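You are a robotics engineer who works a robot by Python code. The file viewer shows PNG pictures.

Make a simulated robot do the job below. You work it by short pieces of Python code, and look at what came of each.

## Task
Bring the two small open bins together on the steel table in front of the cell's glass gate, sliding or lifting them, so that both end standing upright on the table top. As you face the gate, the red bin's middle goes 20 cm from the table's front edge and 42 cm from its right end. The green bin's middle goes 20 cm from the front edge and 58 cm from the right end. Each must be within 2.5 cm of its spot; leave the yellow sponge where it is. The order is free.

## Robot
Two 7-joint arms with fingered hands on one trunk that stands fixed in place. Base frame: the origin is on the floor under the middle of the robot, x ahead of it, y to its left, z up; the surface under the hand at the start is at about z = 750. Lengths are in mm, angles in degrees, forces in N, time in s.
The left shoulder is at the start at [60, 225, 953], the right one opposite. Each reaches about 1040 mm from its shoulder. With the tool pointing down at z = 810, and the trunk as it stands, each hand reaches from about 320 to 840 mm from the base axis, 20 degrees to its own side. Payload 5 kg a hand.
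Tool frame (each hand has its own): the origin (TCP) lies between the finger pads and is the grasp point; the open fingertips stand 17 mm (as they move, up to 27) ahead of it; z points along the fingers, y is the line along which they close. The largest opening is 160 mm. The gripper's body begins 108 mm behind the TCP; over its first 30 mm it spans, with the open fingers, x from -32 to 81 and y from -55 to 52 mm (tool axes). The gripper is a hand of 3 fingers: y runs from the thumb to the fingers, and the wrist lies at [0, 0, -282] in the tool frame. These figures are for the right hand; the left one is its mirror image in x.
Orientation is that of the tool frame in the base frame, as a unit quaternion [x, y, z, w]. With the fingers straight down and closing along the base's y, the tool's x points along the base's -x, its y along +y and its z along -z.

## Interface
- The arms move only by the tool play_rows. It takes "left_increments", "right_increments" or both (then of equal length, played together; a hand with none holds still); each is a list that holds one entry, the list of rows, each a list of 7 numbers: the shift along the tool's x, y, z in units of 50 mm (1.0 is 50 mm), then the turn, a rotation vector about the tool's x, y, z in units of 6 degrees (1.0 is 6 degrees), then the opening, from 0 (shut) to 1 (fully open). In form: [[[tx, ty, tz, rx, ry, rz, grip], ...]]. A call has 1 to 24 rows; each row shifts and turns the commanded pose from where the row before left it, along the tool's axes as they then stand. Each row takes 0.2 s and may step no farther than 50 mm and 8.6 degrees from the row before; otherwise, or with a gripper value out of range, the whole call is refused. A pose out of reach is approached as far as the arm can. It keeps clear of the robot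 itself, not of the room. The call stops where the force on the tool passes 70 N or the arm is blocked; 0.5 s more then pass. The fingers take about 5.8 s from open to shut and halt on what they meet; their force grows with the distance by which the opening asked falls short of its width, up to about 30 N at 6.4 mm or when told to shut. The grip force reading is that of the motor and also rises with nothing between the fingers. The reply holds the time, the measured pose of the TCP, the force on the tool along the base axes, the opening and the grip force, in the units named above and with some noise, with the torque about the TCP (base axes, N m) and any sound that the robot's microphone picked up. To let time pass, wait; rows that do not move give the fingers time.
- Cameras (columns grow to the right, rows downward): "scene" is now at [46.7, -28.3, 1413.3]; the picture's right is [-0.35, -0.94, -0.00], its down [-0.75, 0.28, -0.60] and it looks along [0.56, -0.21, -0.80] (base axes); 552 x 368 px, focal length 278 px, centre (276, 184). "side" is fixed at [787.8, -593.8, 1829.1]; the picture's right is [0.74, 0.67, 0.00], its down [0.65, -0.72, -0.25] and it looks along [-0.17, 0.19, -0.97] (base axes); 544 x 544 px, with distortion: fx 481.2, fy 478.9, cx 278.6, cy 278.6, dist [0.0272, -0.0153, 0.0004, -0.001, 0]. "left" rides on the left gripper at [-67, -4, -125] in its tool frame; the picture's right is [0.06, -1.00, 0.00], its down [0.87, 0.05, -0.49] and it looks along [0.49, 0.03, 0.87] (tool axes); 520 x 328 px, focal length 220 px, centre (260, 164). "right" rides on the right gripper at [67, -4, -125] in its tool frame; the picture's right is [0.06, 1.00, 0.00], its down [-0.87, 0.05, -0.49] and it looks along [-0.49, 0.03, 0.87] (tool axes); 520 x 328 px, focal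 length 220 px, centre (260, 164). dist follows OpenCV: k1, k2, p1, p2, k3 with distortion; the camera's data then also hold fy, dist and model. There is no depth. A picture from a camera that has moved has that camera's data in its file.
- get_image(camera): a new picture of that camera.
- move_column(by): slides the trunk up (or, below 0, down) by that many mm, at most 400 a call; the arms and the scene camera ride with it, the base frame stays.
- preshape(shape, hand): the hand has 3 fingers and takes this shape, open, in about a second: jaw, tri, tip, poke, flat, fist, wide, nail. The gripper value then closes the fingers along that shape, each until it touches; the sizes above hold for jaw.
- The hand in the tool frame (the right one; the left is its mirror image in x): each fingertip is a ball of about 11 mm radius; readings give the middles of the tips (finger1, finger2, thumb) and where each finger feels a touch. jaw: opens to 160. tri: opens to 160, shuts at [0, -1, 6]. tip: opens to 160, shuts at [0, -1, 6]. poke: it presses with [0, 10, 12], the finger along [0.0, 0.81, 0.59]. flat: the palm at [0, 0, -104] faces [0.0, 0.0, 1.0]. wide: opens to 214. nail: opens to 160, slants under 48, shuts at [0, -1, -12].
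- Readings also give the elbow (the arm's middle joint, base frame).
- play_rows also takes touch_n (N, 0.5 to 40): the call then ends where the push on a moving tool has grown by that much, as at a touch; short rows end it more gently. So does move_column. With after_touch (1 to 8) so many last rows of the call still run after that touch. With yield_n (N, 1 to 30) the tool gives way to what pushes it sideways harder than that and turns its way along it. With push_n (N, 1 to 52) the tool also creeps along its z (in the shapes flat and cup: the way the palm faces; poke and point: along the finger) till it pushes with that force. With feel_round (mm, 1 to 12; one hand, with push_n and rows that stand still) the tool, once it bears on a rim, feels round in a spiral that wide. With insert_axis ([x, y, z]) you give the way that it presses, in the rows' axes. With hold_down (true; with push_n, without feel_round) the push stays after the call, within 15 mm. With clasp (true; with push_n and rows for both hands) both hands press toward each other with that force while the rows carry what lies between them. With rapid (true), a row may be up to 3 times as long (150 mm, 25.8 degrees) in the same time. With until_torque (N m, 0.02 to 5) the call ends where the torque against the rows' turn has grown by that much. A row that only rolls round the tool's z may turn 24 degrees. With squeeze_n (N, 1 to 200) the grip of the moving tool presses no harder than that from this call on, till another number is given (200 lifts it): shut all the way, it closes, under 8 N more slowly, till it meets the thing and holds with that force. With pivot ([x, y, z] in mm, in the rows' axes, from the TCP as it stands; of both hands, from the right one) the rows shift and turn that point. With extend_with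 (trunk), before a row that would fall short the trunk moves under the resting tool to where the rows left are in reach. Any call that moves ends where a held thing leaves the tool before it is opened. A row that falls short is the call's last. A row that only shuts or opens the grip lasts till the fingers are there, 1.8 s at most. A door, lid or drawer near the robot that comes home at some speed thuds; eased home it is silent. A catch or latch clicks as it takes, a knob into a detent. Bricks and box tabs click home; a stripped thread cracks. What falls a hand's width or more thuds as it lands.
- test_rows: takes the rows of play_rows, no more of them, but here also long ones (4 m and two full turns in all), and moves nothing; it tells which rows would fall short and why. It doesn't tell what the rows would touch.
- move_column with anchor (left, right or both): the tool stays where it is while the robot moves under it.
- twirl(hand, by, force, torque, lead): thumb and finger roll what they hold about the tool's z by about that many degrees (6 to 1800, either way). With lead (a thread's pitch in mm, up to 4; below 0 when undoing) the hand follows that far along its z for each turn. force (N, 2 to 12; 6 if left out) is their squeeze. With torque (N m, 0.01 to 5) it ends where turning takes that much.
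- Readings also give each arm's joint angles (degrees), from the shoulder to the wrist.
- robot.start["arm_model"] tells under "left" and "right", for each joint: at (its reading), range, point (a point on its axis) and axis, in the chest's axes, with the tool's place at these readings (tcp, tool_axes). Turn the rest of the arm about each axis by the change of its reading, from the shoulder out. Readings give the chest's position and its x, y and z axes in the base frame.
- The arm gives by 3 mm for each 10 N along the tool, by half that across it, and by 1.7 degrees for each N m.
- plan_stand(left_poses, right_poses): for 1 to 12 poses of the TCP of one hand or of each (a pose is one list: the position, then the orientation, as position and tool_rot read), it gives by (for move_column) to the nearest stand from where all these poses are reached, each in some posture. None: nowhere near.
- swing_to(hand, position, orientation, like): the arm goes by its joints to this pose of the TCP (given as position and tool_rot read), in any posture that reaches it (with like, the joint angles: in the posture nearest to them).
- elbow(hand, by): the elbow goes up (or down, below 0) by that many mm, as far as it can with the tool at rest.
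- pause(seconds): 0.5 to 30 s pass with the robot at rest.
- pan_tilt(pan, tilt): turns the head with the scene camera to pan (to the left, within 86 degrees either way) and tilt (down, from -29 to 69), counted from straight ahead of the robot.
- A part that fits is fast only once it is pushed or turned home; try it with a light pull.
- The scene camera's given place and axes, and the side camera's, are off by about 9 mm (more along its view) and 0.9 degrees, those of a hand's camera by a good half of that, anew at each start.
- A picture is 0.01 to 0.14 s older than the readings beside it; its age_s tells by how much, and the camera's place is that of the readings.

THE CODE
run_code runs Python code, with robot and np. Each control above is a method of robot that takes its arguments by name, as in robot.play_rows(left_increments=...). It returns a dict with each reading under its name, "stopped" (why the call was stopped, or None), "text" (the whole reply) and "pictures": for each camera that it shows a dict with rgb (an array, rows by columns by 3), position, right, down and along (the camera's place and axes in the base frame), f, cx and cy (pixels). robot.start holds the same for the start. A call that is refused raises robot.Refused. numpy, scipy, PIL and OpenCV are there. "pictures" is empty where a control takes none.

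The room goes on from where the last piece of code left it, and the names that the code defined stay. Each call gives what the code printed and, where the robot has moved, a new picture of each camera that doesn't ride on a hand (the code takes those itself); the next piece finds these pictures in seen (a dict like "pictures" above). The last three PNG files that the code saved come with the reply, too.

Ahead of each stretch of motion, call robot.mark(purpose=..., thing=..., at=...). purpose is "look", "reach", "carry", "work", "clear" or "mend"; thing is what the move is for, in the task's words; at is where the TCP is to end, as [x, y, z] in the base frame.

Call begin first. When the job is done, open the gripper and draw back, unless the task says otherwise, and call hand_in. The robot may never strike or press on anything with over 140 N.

Request:
begin()

```text
The code runs in /workdir/runs/start0.
clock: 0.0
left_position: [607.9, -86.3, 1013.5]
left_tool_rot: [0.0, 1.0, 0.0, -0.001]
left_contact_force: [-0.3, -0.1, 0.0]
left_wrist_torque: [0.03, 0.01, -0.02]
left_grip_width: 159.9
left_finger_force: 0.0
left_shape: jaw
left_fingertips: [[-15.5, 90.5, 6.2], [14.8, 91.2, 6.0], [-0.3, -91.6, 5.1]]
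left_joint angles: [-44.6, 50.0, -19.0, 50.2, -39.4, 112.2, 84.3]
left_elbow: [306.2, 91.8, 1244.9]
right_position: [324.0, -497.7, 1045.9]
right_tool_rot: [0.0, 1.0, 0.001, 0.0]
right_contact_force: [0.1, -0.7, -0.1]
right_wrist_torque: [0.0, -0.02, 0.01]
right_grip_width: 159.8
right_finger_force: 0.0
right_shape: jaw
right_fingertips: [[15.1, 90.7, 7.0], [-14.3, 90.2, 7.1], [0.3, -92.3, 5.6]]
right_joint angles: [26.9, -13.9, 0.9, 102.5, -48.4, 99.3, -145.6]
right_elbow: [7.0, -334.2, 1338.2]
trunk travel left (down, up): [-341.0, 249.0]
chest position: [0.9, 0.1, 952.9]
chest axes: [[1.0, 0.0002, -0.0001], [-0.0002, 1.0, 0.0001], [0.0001, -0.0001, 1.0]]
head pan, tilt: [-20.2, 53.2]
at 0 s; pictures: scene, side
```

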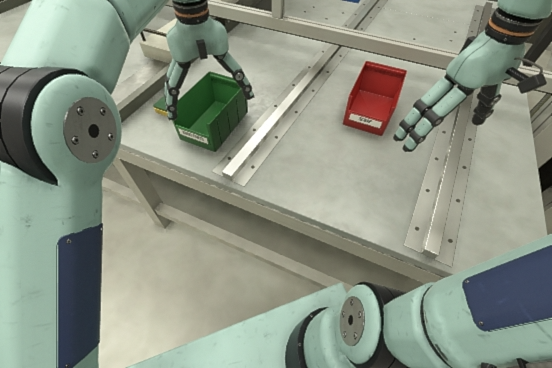

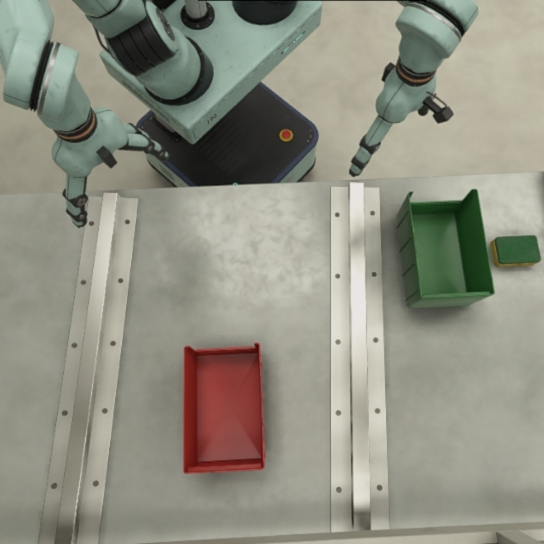

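```python
import cv2, numpy as np
from PIL import Image
print(robot.start.keys())
for k,v in robot.start['pictures'].items():
    print(k, {a:(b if a!='rgb' else b.shape) for a,b in v.items()})
P=robot.start['pictures']
def sv(img,name,s=2,box=None):
    im=Image.fromarray(np.asarray(img).astype(np.uint8))
    if box: im=im.crop(box)
    im=im.resize((int(im.width*s),int(im.height*s)),Image.BICUBIC); im.save(name)
sv(P['scene']['rgb'],'scene0.png',2.5)
sv(P['side']['rgb'],'side0.png',2.2)
L=robot.get_image(camera='left'); R=robot.get_image(camera='right')
print(L['text'])
sv(np.vstack([L['pictures']['left']['rgb'],R['pictures']['right']['rgb']]),'hands0.png',2)
print(robot.start['arm_model'])
```

```text
dict_keys(['stopped', 'text', 'clock', 'left_position', 'left_tool_rot', 'left_contact_force', 'left_wrist_torque', 'left_grip_width', 'left_finger_force', 'left_shape', 'left_fingertips', 'left_joint angles', 'left_elbow', 'right_position', 'right_tool_rot', 'right_contact_force', 'right_wrist_torque', 'right_grip_width', 'right_finger_force', 'right_shape', 'right_fingertips', 'right_joint angles', 'right_elbow', 'trunk travel left (down, up)', 'chest position', 'chest axes', 'head pan, tilt', 'pictures', 'arm_model'])
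scene {'position': array([  46.7,  -28.3, 1413.3]), 'right': array([-3.451e-01, -9.386e-01, -1.000e-04]), 'down': array([-0.7519,  0.2765, -0.5985]), 'along': array([ 0.5618, -0.2065, -0.8011]), 'f': 278.4, 'cx': 276.0, 'cy': 184.0, 'age_s': 0.086, 'rgb': (368, 552, 3)}
right {'position': array([ 256.8, -502.5, 1171.3]), 'right': array([-6.31e-02,  9.98e-01,  8.00e-04]), 'down': array([0.87  , 0.0546, 0.49  ]), 'along': array([ 0.4891,  0.0316, -0.8717]), 'f': 219.6, 'cx': 260.0, 'cy': 164.0, 'age_s': 0.09, 'rgb': (328, 520, 3)}
left {'position': array([ 675.3,  -90.8, 1137.5]), 'right': array([-6.120e-02, -9.981e-01, -6.000e-04]), 'down': array([-0.8692,  0.053 ,  0.4916]), 'along': array([-0.4907,  0.0306, -0.8708]), 'f': 219.6, 'cx': 260.0, 'cy': 164.0, 'age_s': 0.095, 'rgb': (328, 520, 3)}
side {'position': array([ 787.8, -593.8, 1829.1]), 'right': array([0.7407, 0.6719, 0.    ]), 'down': array([ 0.6497, -0.7162, -0.2546]), 'along': array([-0.1711,  0.1886, -0.967 ]), 'f': 481.2, 'cx': 278.6, 'cy': 278.6, 'fy': 478.9, 'dist': array([ 0.0272, -0.0153,  0.0004, -0.001 ,  0.    ]), 'model': 'radial', 'age_s': 0.08, 'rgb': (544, 544, 3)}
taken
{'left': {'at': [-44.56, 50.03, -18.96, 50.17, -39.38, 112.19, 84.3], 'range': [[-129.0, 129.0], [-84.0, 118.0], [-147.0, 147.0], [2.0, 147.0], [-164.0, 164.0], [-164.0, 164.0], [-172.0, 172.0]], 'point': [[60.0, 166.4, -160.4], [59.9, 225.0, 0.1], [125.7, 190.6, 95.0], [305.0, 93.8, 292.6], [401.7, 37.9, 335.2], [607.7, -85.6, 343.2], [607.7, -85.6, 273.2]], 'axis': [[-0.0001, 0.343, 0.9393], [0.7017, 0.6692, -0.2444], [-0.546, 0.2848, -0.7879], [0.515, 0.8559, -0.0475], [-0.8572, 0.5139, -0.0331], [-0.0862, 0.8617, 0.5001], [-0.0001, 0.0001, 1.0]], 'slides': [False, False, False, False, False, False, False], 'tcp': [607.7, -85.6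, 61.5], 'tool_axes': [[-1.0, -0.0002, -0.0001], [-0.0002, 1.0, -0.0001], [0.0001, -0.0001, -1.0]]}, 'right': {'at': [26.89, -13.86, 0.87, 102.53, -48.4, 99.33, -145.57], 'range': [[-129.0, 129.0], [-84.0, 118.0], [-147.0, 147.0], [2.0, 147.0], [-164.0, 164.0], [-164.0, 164.0], [-172.0, 172.0]], 'point': [[60.0, -166.1, -160.3], [59.9, -224.7, 0.1], [34.2, -252.5, 114.5], [8.1, -336.2, 384.5], [108.9, -396.6, 406.6], [324.7, -497.5, 375.8], [324.7, -497.6, 305.8]], 'axis': [[0.0001, 0.3428, -0.9394], [0.4522, 0.8379, 0.3057], [-0.2137, -0.2311, 0.9492], [0.439, 0.8453, 0.3046], [0.8983, -0.4202, -0.1286], [0.7142, 0.4895, -0.5003], [-0.0001, -0.0003, -1.0]], 'slides': [False, False, False, False, False, False, False], 'tcp': [324.7, -497.6, 94.0], 'tool_axes': [[-1.0, -0.0001, 0.0001], [-0.0001, 1.0, -0.0003], [-0.0001, -0.0003, -1.0]]}}
at 0 s; pictures: scene0.png, side0.png, hands0.png
```

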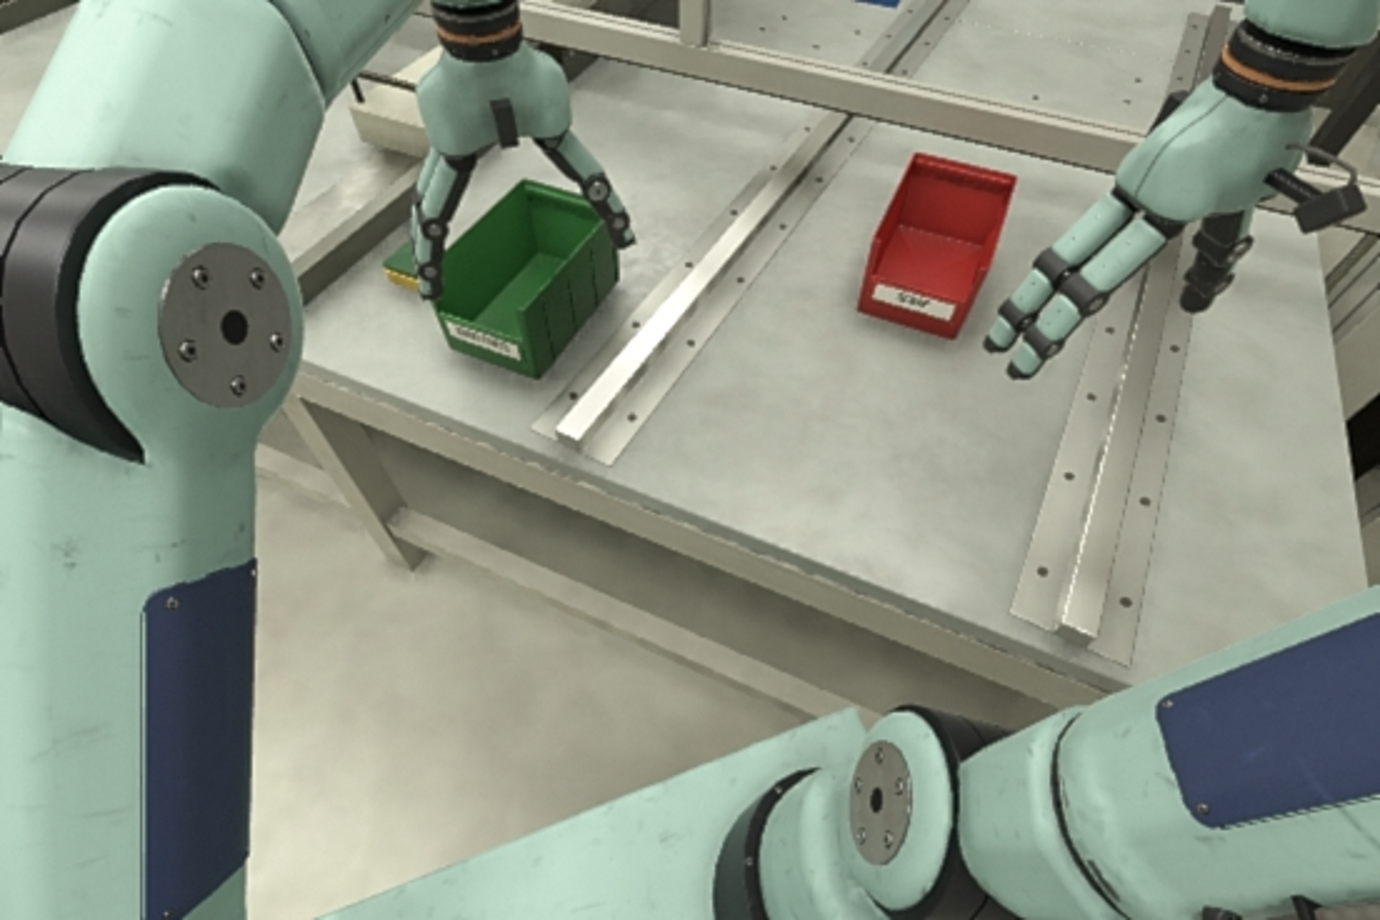

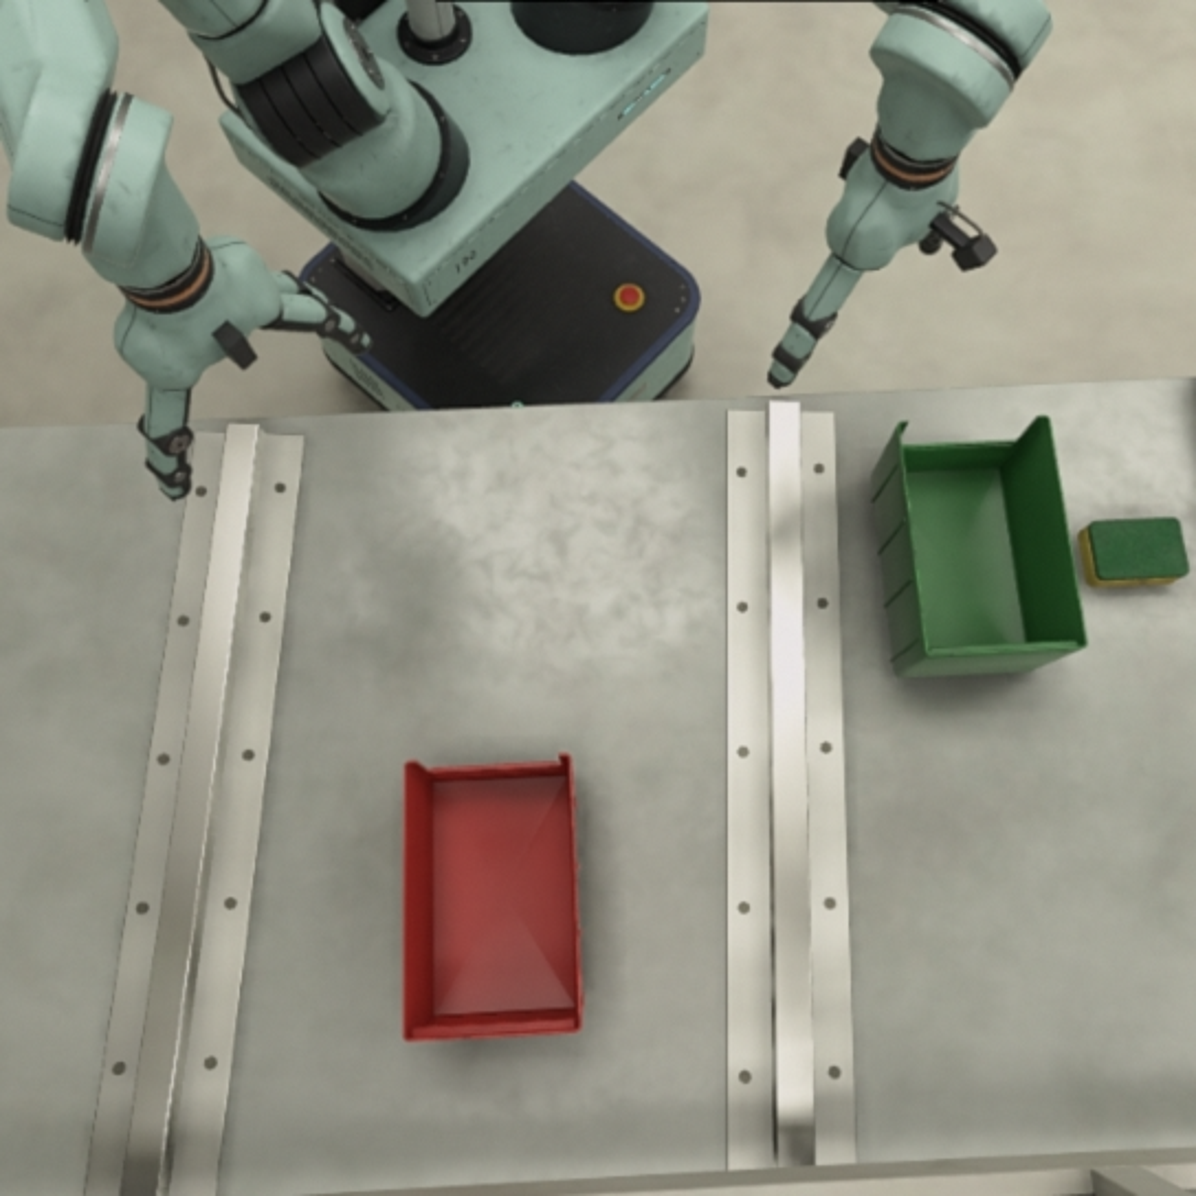

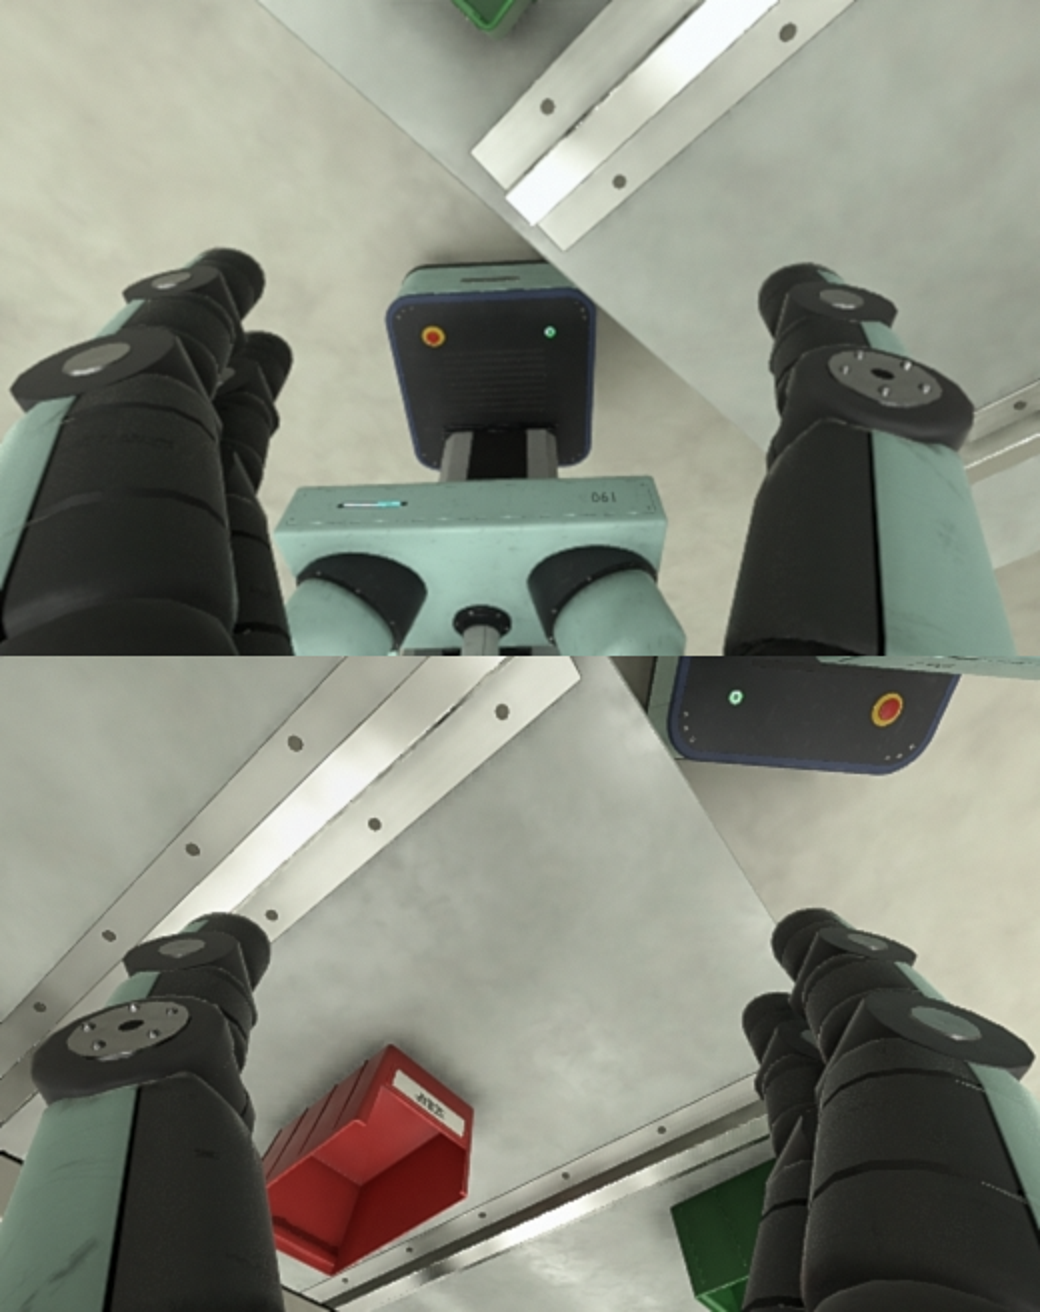

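```python
from scipy.spatial.transform import Rotation as Rot
C0={'scene':P['scene'],'side':P['side'],'left':L['pictures']['left'],'right':R['pictures']['right']}
def Kof(c): return np.array([[c['f'],0,c['cx']],[0,c.get('fy',c['f']),c['cy']],[0,0,1.]])
def Rof(c):
    M=np.array([c['right'],c['down'],c['along']],float); U,S,V=np.linalg.svd(M); return U@V
def proj(c,X):
    X=np.atleast_2d(np.asarray(X,float)); Y=(X-c['position'])@Rof(c).T
    x=Y[:,0]/Y[:,2]; y=Y[:,1]/Y[:,2]
    if 'dist' in c:
        k1,k2,p1,p2,k3=c['dist']; r2=x*x+y*y; d=1+k1*r2+k2*r2*r2+k3*r2**3
        x,y=x*d+2*p1*x*y+p2*(r2+2*x*x), y*d+p1*(r2+2*y*y)+2*p2*x*y
    return np.stack([c['f']*x+c['cx'],c.get('fy',c['f'])*y+c['cy']],1)
def ray(c,uv):
    uv=np.atleast_2d(np.asarray(uv,float))
    n=cv2.undistortPoints(uv.reshape(-1,1,2),Kof(c),np.array(c.get('dist',np.zeros(5)),float)).reshape(-1,2)
    d=np.c_[n,np.ones(len(n))]@Rof(c); return d/np.linalg.norm(d,axis=1,keepdims=True)
def onz(c,uv,z=750):
    d=ray(c,uv); t=(z-c['position'][2])/d[:,2]; return c['position']+d*t[:,None]
def ortho(c,z=750,xr=(-100,1300),yr=(-1200,300),s=0.7):
    xs=np.arange(xr[1],xr[0],-1/s); ys=np.arange(yr[1],yr[0],-1/s)
    X,Y=np.meshgrid(xs,ys,indexing='ij'); W=np.c_[X.ravel(),Y.ravel(),np.full(X.size,z)]
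    uv=proj(c,W); bad=((W-c['position'])@c['along'])<20; uv[bad]=-10
    return cv2.remap(np.asarray(c['rgb']).astype(np.uint8),uv[:,0].reshape(X.shape).astype(np.float32)-0.5,uv[:,1].reshape(X.shape).astype(np.float32)-.5,cv2.INTER_CUBIC)
o=[ortho(C0[k],s=0.5) for k in C0]
sv(np.vstack([np.hstack(o[:2]),np.hstack(o[2:])]),'ortho.png',1)
```

```text
at 0 s; pictures: ortho.png
```

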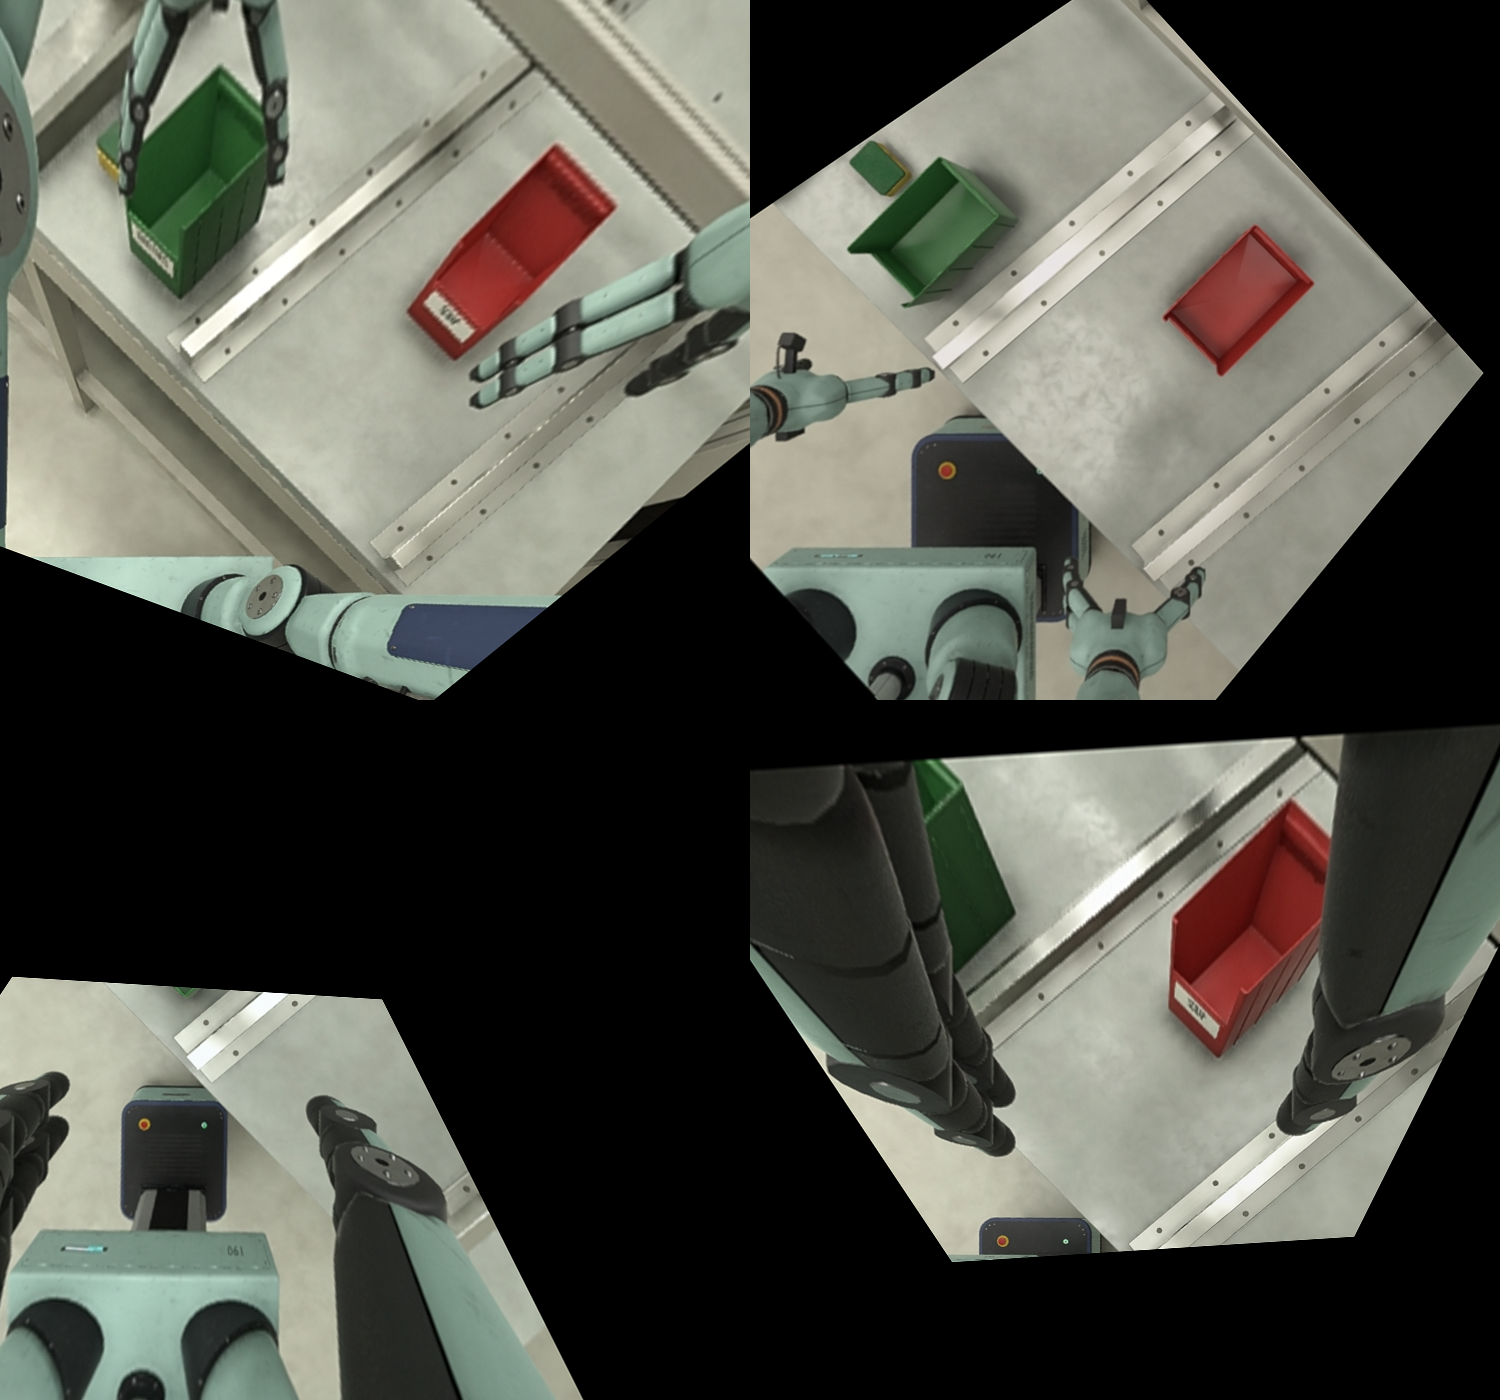

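```python
from scipy.optimize import least_squares
obs={'side':{},'scene':{},'left':{},'right':{}}
def add(cam,name,pts,s,i0=0,dy=0):
    for i,p in enumerate(pts): obs[cam][name+str(i+i0)]=np.array([p[0],p[1]-dy])/s
add('side','AL',[(819,468),(822,603),(826,747),(829,903),(834,1072)],2.2)
add('side','AR',[(741,471),(742,607),(743,751),(744,908),(745,1077)],2.2)
add('side','BL',[(280,488),(265,617),(248,755),(230,903),(210,1063)],2.2)
add('side','BR',[(201,491),(183,621),(163,759),(142,908),(119,1068)],2.2)
add('scene','AL',[(573,396),(636,324),(689,265),(734,212),(773,168)],2.5)
add('scene','AR',[(632,417),(691,343),(740,280),(783,227),(819,180)],2.5)
add('scene','BL',[(1042,571),(1069,476),(1091,397),(1110,330)],2.5)
add('scene','BR',[(1126,602),(1145,501),(1161,418),(1174,349)],2.5)
add('left','AL',[(547,106)],2); add('left','AR',[(619,182),(788,32)],2); add('left','BL',[(1020,405)],2,1)
add('right','BL',[(502,711),(374,824),(272,915)],2,0,656)
add('right','BR',[(295,743),(192,849),(109,936),(40,1007)],2,1,656)
add('right','AR',[(661,1130),(565,1176),(482,1215),(409,1249)],2,1,656)
def refine(img,p,r=4):
    g=np.asarray(img).astype(float).mean(2)
    for it in range(3):
        x0,y0=int(p[0]),int(p[1]); w=g[y0-r:y0+r+1,x0-r:x0+r+1]
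        yy,xx=np.mgrid[y0-r:y0+r+1,x0-r:x0+r+1]+0.5
        m=((xx-p[0])**2+(yy-p[1])**2)<=(r+.3)**2
        bg=np.percentile(w[m],75); mn=w[m].min()
        W=np.clip(bg-w-0.25*(bg-mn),0,None)*m
        p=np.array([(W*xx).sum(),(W*yy).sum()])/W.sum()
    return p
for cam in obs:
    for k,p in obs[cam].items():
        r={'side':4,'scene':3,'left':6,'right':5}[cam]
        if cam=='right' and k[0]=='A': r=3
        if cam=='scene' and k[0]=='A': r=2
        q=refine(C0[cam]['rgb'],p,r); obs[cam][k]=q
        print(cam,k,(q-p).round(2),onz(C0[cam],q,753)[0].round(0))
```

```text
side AL0 [0.26 0.47] [ 655. -112.  753.]
side AL1 [0.54 0.31] [ 755. -228.  753.]
side AL2 [0.24 0.57] [ 854. -344.  753.]
side AL3 [0.73 0.44] [ 954. -460.  753.]
side AL4 [0.45 0.52] [1053. -576.  753.]
side AR0 [0.46 0.72] [ 595. -172.  753.]
side AR1 [0.52 0.3 ] [ 695. -288.  753.]
side AR2 [0.32 0.69] [ 795. -404.  753.]
side AR3 [0.27 0.18] [ 894. -520.  753.]
side AR4 [0.26 0.29] [ 994. -635.  753.]
side BL0 [0.15 0.14] [ 237. -522.  753.]
side BL1 [0.14 0.32] [ 332. -632.  753.]
side BL2 [0.29 0.29] [ 425. -742.  753.]
side BL3 [0.29 0.44] [ 520. -852.  753.]
side BL4 [0.36 0.38] [ 613. -962.  753.]
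side BR0 [0.15 0.39] [ 177. -582.  753.]
side BR1 [0.25 0.17] [ 272. -692.  753.]
side BR2 [0.37 0.43] [ 366. -802.  753.]
side BR3 [0.27 0.37] [ 460. -912.  753.]
side BR4 [0.11 0.54] [  554. -1022.   753.]
scene AL0 [ 0.11 -0.03] [656. -94. 753.]
scene AL1 [-0.03  0.41] [ 755. -209.  753.]
scene AL2 [-0.01  0.  ] [ 852. -323.  753.]
scene AL3 [0.03 0.26] [ 952. -437.  753.]
scene AL4 [0.12 0.13] [1049. -550.  753.]
scene AR0 [-0.1   0.26] [ 596. -153.  753.]
scene AR1 [-0.04 -0.01] [ 695. -268.  753.]
scene AR2 [0.19 0.05] [ 793. -382.  753.]
scene AR3 [-0.09 -0.05] [ 891. -495.  753.]
scene AR4 [-0.01 -0.02] [ 990. -608.  753.]
scene BL0 [0.26 0.33] [ 243. -497.  753.]
scene BL1 [0.13 0.13] [ 335. -605.  753.]
scene BL2 [0.21 0.07] [ 427. -711.  753.]
scene BL3 [0.03 0.15] [ 519. -818.  753.]
scene BR0 [-0.05  0.09] [ 184. -556.  753.]
scene BR1 [0.01 0.25] [ 276. -662.  753.]
scene BR2 [-0.02  0.26] [ 368. -768.  753.]
scene BR3 [ 0.27 -0.12] [ 460. -875.  753.]
left AL0 [0.34 0.34] [ 656. -111.  753.]
left AR0 [ 0.26 -0.15] [ 595. -170.  753.]
left AR1 [-0.14  0.25] [ 693. -287.  753.]
left BL1 [-0.02  0.35] [ 325. -628.  753.]
right BL0 [0.06 0.51] [ 240. -518.  753.]
right BL1 [0.34 0.14] [ 334. -629.  753.]
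right BL2 [-0.08  0.14] [ 428. -741.  753.]
right BR1 [0.2  0.24] [ 273. -689.  753.]
right BR2 [0.38 0.39] [ 367. -801.  753.]
right BR3 [ 0.1  -0.03] [ 461. -913.  753.]
right BR4 [-0.16  0.26] [  556. -1025.   753.]
right AR1 [0.42 0.09] [ 705. -283.  753.]
right AR2 [0.44 0.1 ] [ 806. -401.  753.]
right AR3 [0.24 0.17] [ 906. -519.  753.]
right AR4 [0.32 0.45] [1007. -638.  753.]
at 0 s; pictures: none, as the robot has not moved
```

```python
def adj(c,d):
    c=dict(c); M=Rof(c); # d: shift (cam axes), rot deg (cam axes)
    c['position']=c['position']+M.T@d[:3]
    M2=Rot.from_rotvec(np.radians(d[3:6])).as_matrix().T@M
    c['right'],c['down'],c['along']=M2; return c
cams=list(obs); names=sorted({k for c in obs for k in obs[c]})
sig={'side':[5,5,8,.52,.52,.52],'scene':[5,5,8,.52,.52,.52],'left':[3,3,4,.3,.3,.3],'right':[3,3,4,.3,.3,.3]}
x0=np.r_[np.zeros(24),753,np.concatenate([onz(C0['side'],obs['side'][k],753)[0,:2] for k in names])]
def res(x):
    r=[]; z=x[24]; pts=dict(zip(names,x[25:].reshape(-1,2)))
    for i,c in enumerate(cams):
        d=x[6*i:6*i+6]; cc=adj(C0[c],d); r+=list(d/np.array(sig[c]))
        for k,p in obs[c].items(): r+=list((proj(cc,np.r_[pts[k],z])[0]-p)/0.25)
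    r.append((z-753)/8)
    return np.array(r)
s=least_squares(res,x0,x_scale='jac'); x=s.x
cov=np.linalg.inv(s.jac.T@s.jac); sd=np.sqrt(np.diag(cov))
print(s.cost,len(s.fun),x[24],sd[24],sd[25:29])
D={c:x[6*i:6*i+6] for i,c in enumerate(cams)}
for c in D: print(c,D[c].round(2))
C={c:adj(C0[c],D[c]) for c in cams}
bolts={k:np.r_[p,x[24]] for k,p in zip(names,x[25:].reshape(-1,2))}
for k in names: print(k,bolts[k].round(1))
sv(P['scene']['rgb'],'a.png',7,(400,40,552,290))
sv(P['scene']['rgb'],'b.png',6,(100,50,300,220))
```

```text
7.465750622913924 131 753.0919892666524 3.1399750185449244 [2.42765702 2.3363569  2.70121497 2.27852499]
side [-0.81 -1.76  0.37 -0.05  0.14  0.31]
scene [ 0.75 -5.72 -6.3  -0.08  0.98  0.04]
left [-0.2  -0.4  -0.83  0.08  0.12 -0.37]
right [ 0.27 -1.89  2.76  0.27 -0.06 -0.04]
AL0 [ 657.3 -110.6  753.1]
AL1 [ 756.3 -226.9  753.1]
AL2 [ 855.  -343.7  753.1]
AL3 [ 954.1 -460.1  753.1]
AL4 [1053.  -576.8  753.1]
AR0 [ 597.1 -169.9  753.1]
AR1 [ 696.2 -286.4  753.1]
AR2 [ 795.4 -403.   753.1]
AR3 [ 894.1 -519.5  753.1]
AR4 [ 993.2 -635.9  753.1]
BL0 [ 237.8 -518.   753.1]
BL1 [ 331.  -628.6  753.1]
BL2 [ 424.3 -739.3  753.1]
BL3 [ 517.7 -850.   753.1]
BL4 [ 610.9 -960.6  753.1]
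BR0 [ 177.5 -577.4  753.1]
BR1 [ 270.9 -688.   753.1]
BR2 [ 364.2 -798.7  753.1]
BR3 [ 457.4 -909.4  753.1]
BR4 [  550.6 -1020.2   753.1]
at 0 s; pictures: a.png, b.png
```

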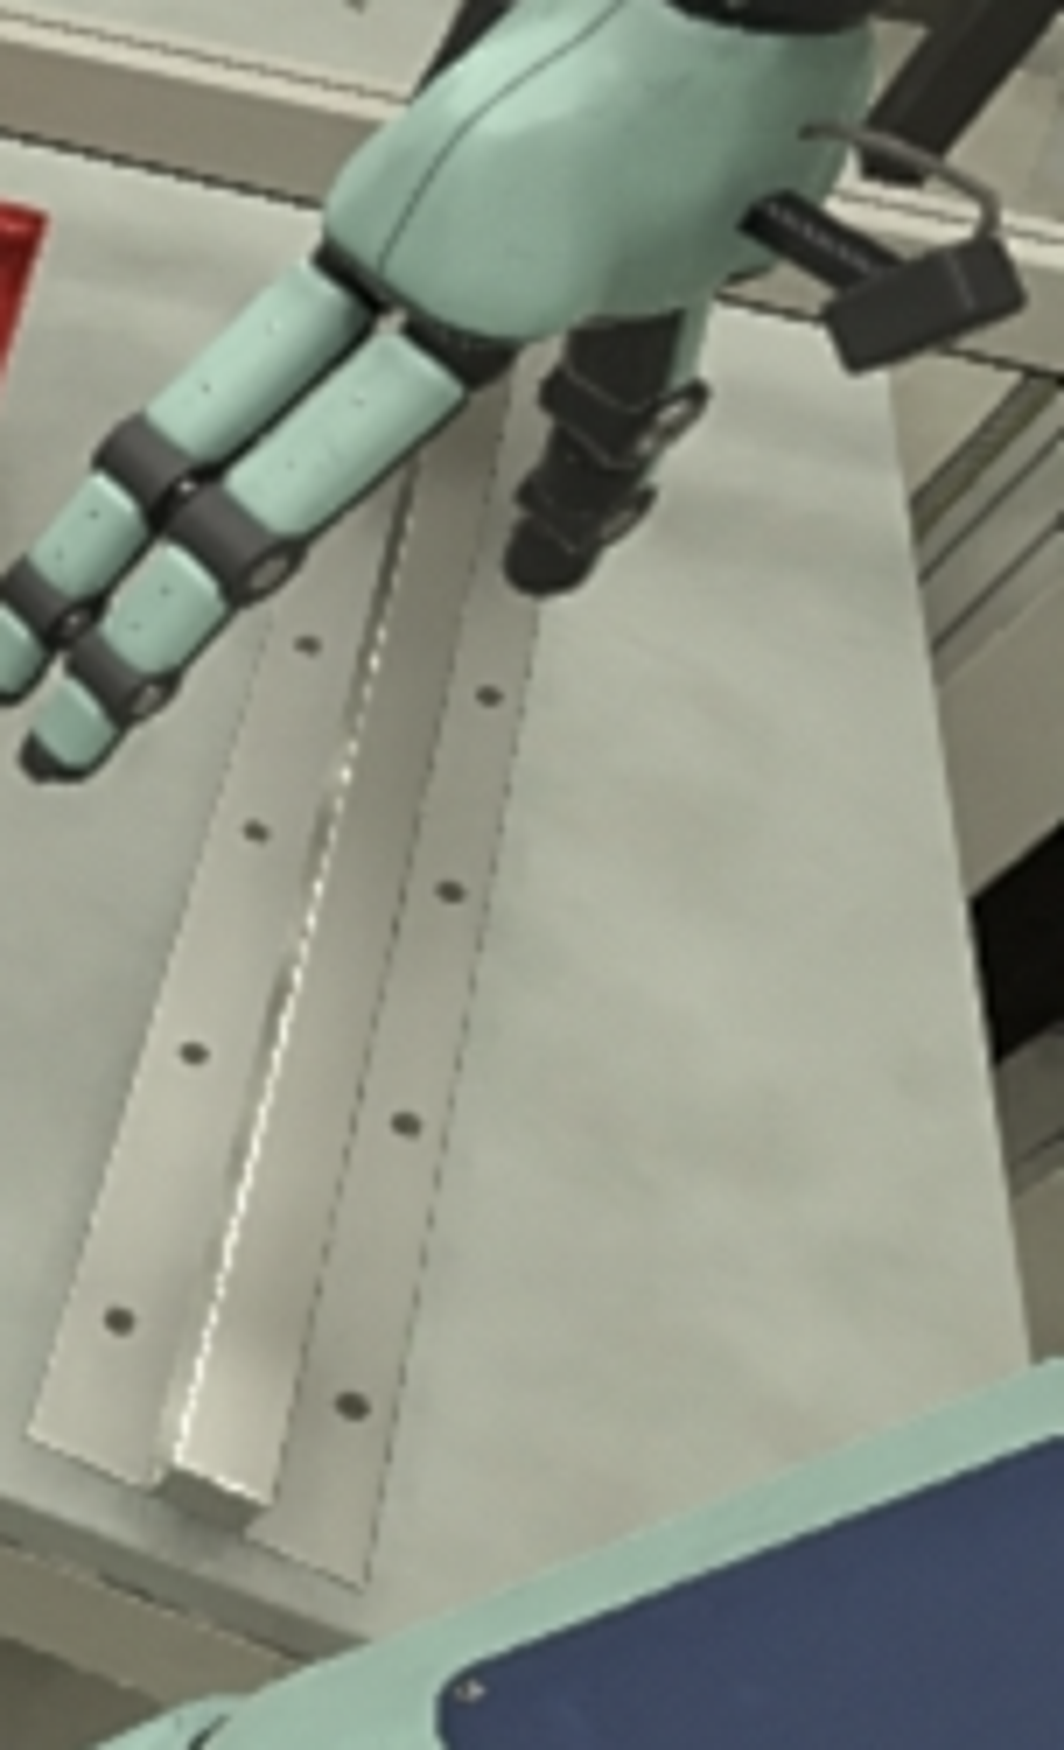

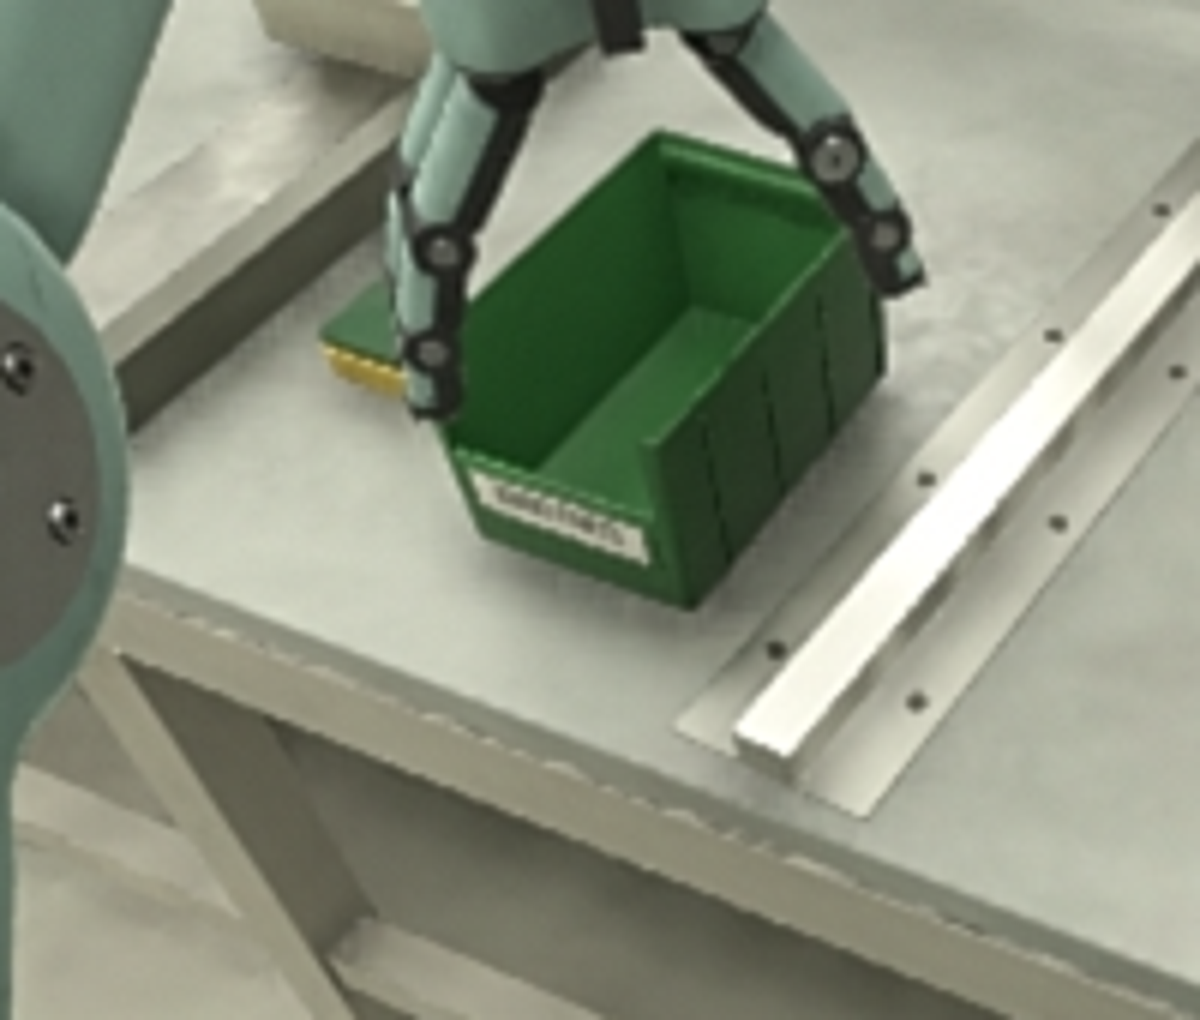

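```python
ZT=750
def edgepts(img,p0,p1,n=20,w=4):
    im=np.asarray(img).astype(np.float32); p0=np.array(p0,float);p1=np.array(p1,float)
    t=(p1-p0)/np.linalg.norm(p1-p0); nn=np.array([-t[1],t[0]]); out=[]
    for a in np.linspace(0,1,n):
        p=p0+a*(p1-p0); ss=np.arange(-w,w+.01,.1); tt=np.arange(-3,3.1,1)
        G=p[None,None]+ss[None,:,None]*nn+tt[:,None,None]*t-0.5
        v=cv2.remap(im,G[...,0].astype(np.float32),G[...,1].astype(np.float32),cv2.INTER_CUBIC,borderMode=cv2.BORDER_REPLICATE).mean(0)
        g=np.linalg.norm(v[10:]-v[:-10],axis=1); i=g.argmax(); out.append(p+ss[i+5]*nn)
    return np.array(out)
def fitline(W):
    W=W[:,:2]
    for _ in range(3):
        m=W.mean(0); d=np.linalg.svd(W-m)[2][0]; e=(W-m)@np.array([-d[1],d[0]]); k=abs(e)<max(2*e.std(),.5); W=W[k]
    return m,d,e.std()
E={}
E['front_side']=onz(C['side'],edgepts(C['side']['rgb'],(125,189.5),(535,172),40),ZT)
E['front_side2']=onz(C['side'],edgepts(C['side']['rgb'],(4,195),(55,193),8),ZT)
E['front_left']=onz(C['left'],edgepts(C['left']['rgb'],(135,5),(375,220),30),ZT)
E['front_right']=onz(C['right'],edgepts(C['right']['rgb'],(310,5),(383,124),30),ZT)
E['right_scene']=onz(C['scene'],edgepts(C['scene']['rgb'],(400+893/7,40+400/7),(400+1025/7,40+1320/7),30,3),ZT)
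for k in E:
    m,d,e=fitline(E[k]); print(k,m.round(1),np.degrees(np.arctan2(d[1],d[0])).round(2),round(e,2))
m,d,e=fitline(np.vstack([E['front_side'],E['front_side2']]))
U=d*np.sign(d[0]); V=np.array([U[1],-U[0]])  # U: leftwards along front edge, V: into the table
print(U,V)
for k in E: print(k,np.median((E[k][:,:2]-m)@V).round(1))
print(((E['right_scene'][:,:2]-m)@U).round(1)); print(((E['right_scene'][:,:2]-m)@V).round(1))
sv(P['side']['rgb'],'a.png',7,(380,175,544,325))
sv(P['side']['rgb'],'b.png',7,(160,330,290,490))
sv(P['scene']['rgb'],'c.png',10,(330,50,430,150))
```

```text
front_side [ 520.3 -118.7] 44.5 1.07
front_side2 [   6.3 -626.7] 43.94 0.08
front_left [570.7 -68.7] -135.53 0.46
front_right [ 291.3 -344.4] 44.22 0.24
right_scene [  315.2 -1056.2] 134.77 0.4
[0.71219282 0.70198389] [ 0.70198389 -0.71219282]
front_side -0.5
front_side2 0.7
front_left -0.2
front_right -0.2
right_scene 500.2
[-675.  -674.7 -674.7 -676.2 -675.9 -675.6 -675.6 -676.  -676.  -676.
 -676.1 -675.8 -676.1 -676.1 -676.2 -676.2 -677.4 -677.1 -677.4 -677.4
 -677.5 -677.2 -676.9 -676.7 -677.  -677.  -676.7 -676.7 -676.8 -676.8]
[883.2 850.8 819.7 790.7 761.2 732.5 705.  678.5 652.5 627.3 602.7 578.6
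 555.6 533.  510.9 489.5 469.4 448.8 429.1 409.7 390.7 372.1 353.9 336.1
 319.1 302.2 285.6 269.6 253.9 238.5]
at 0 s; pictures: a.png, b.png, c.png
```

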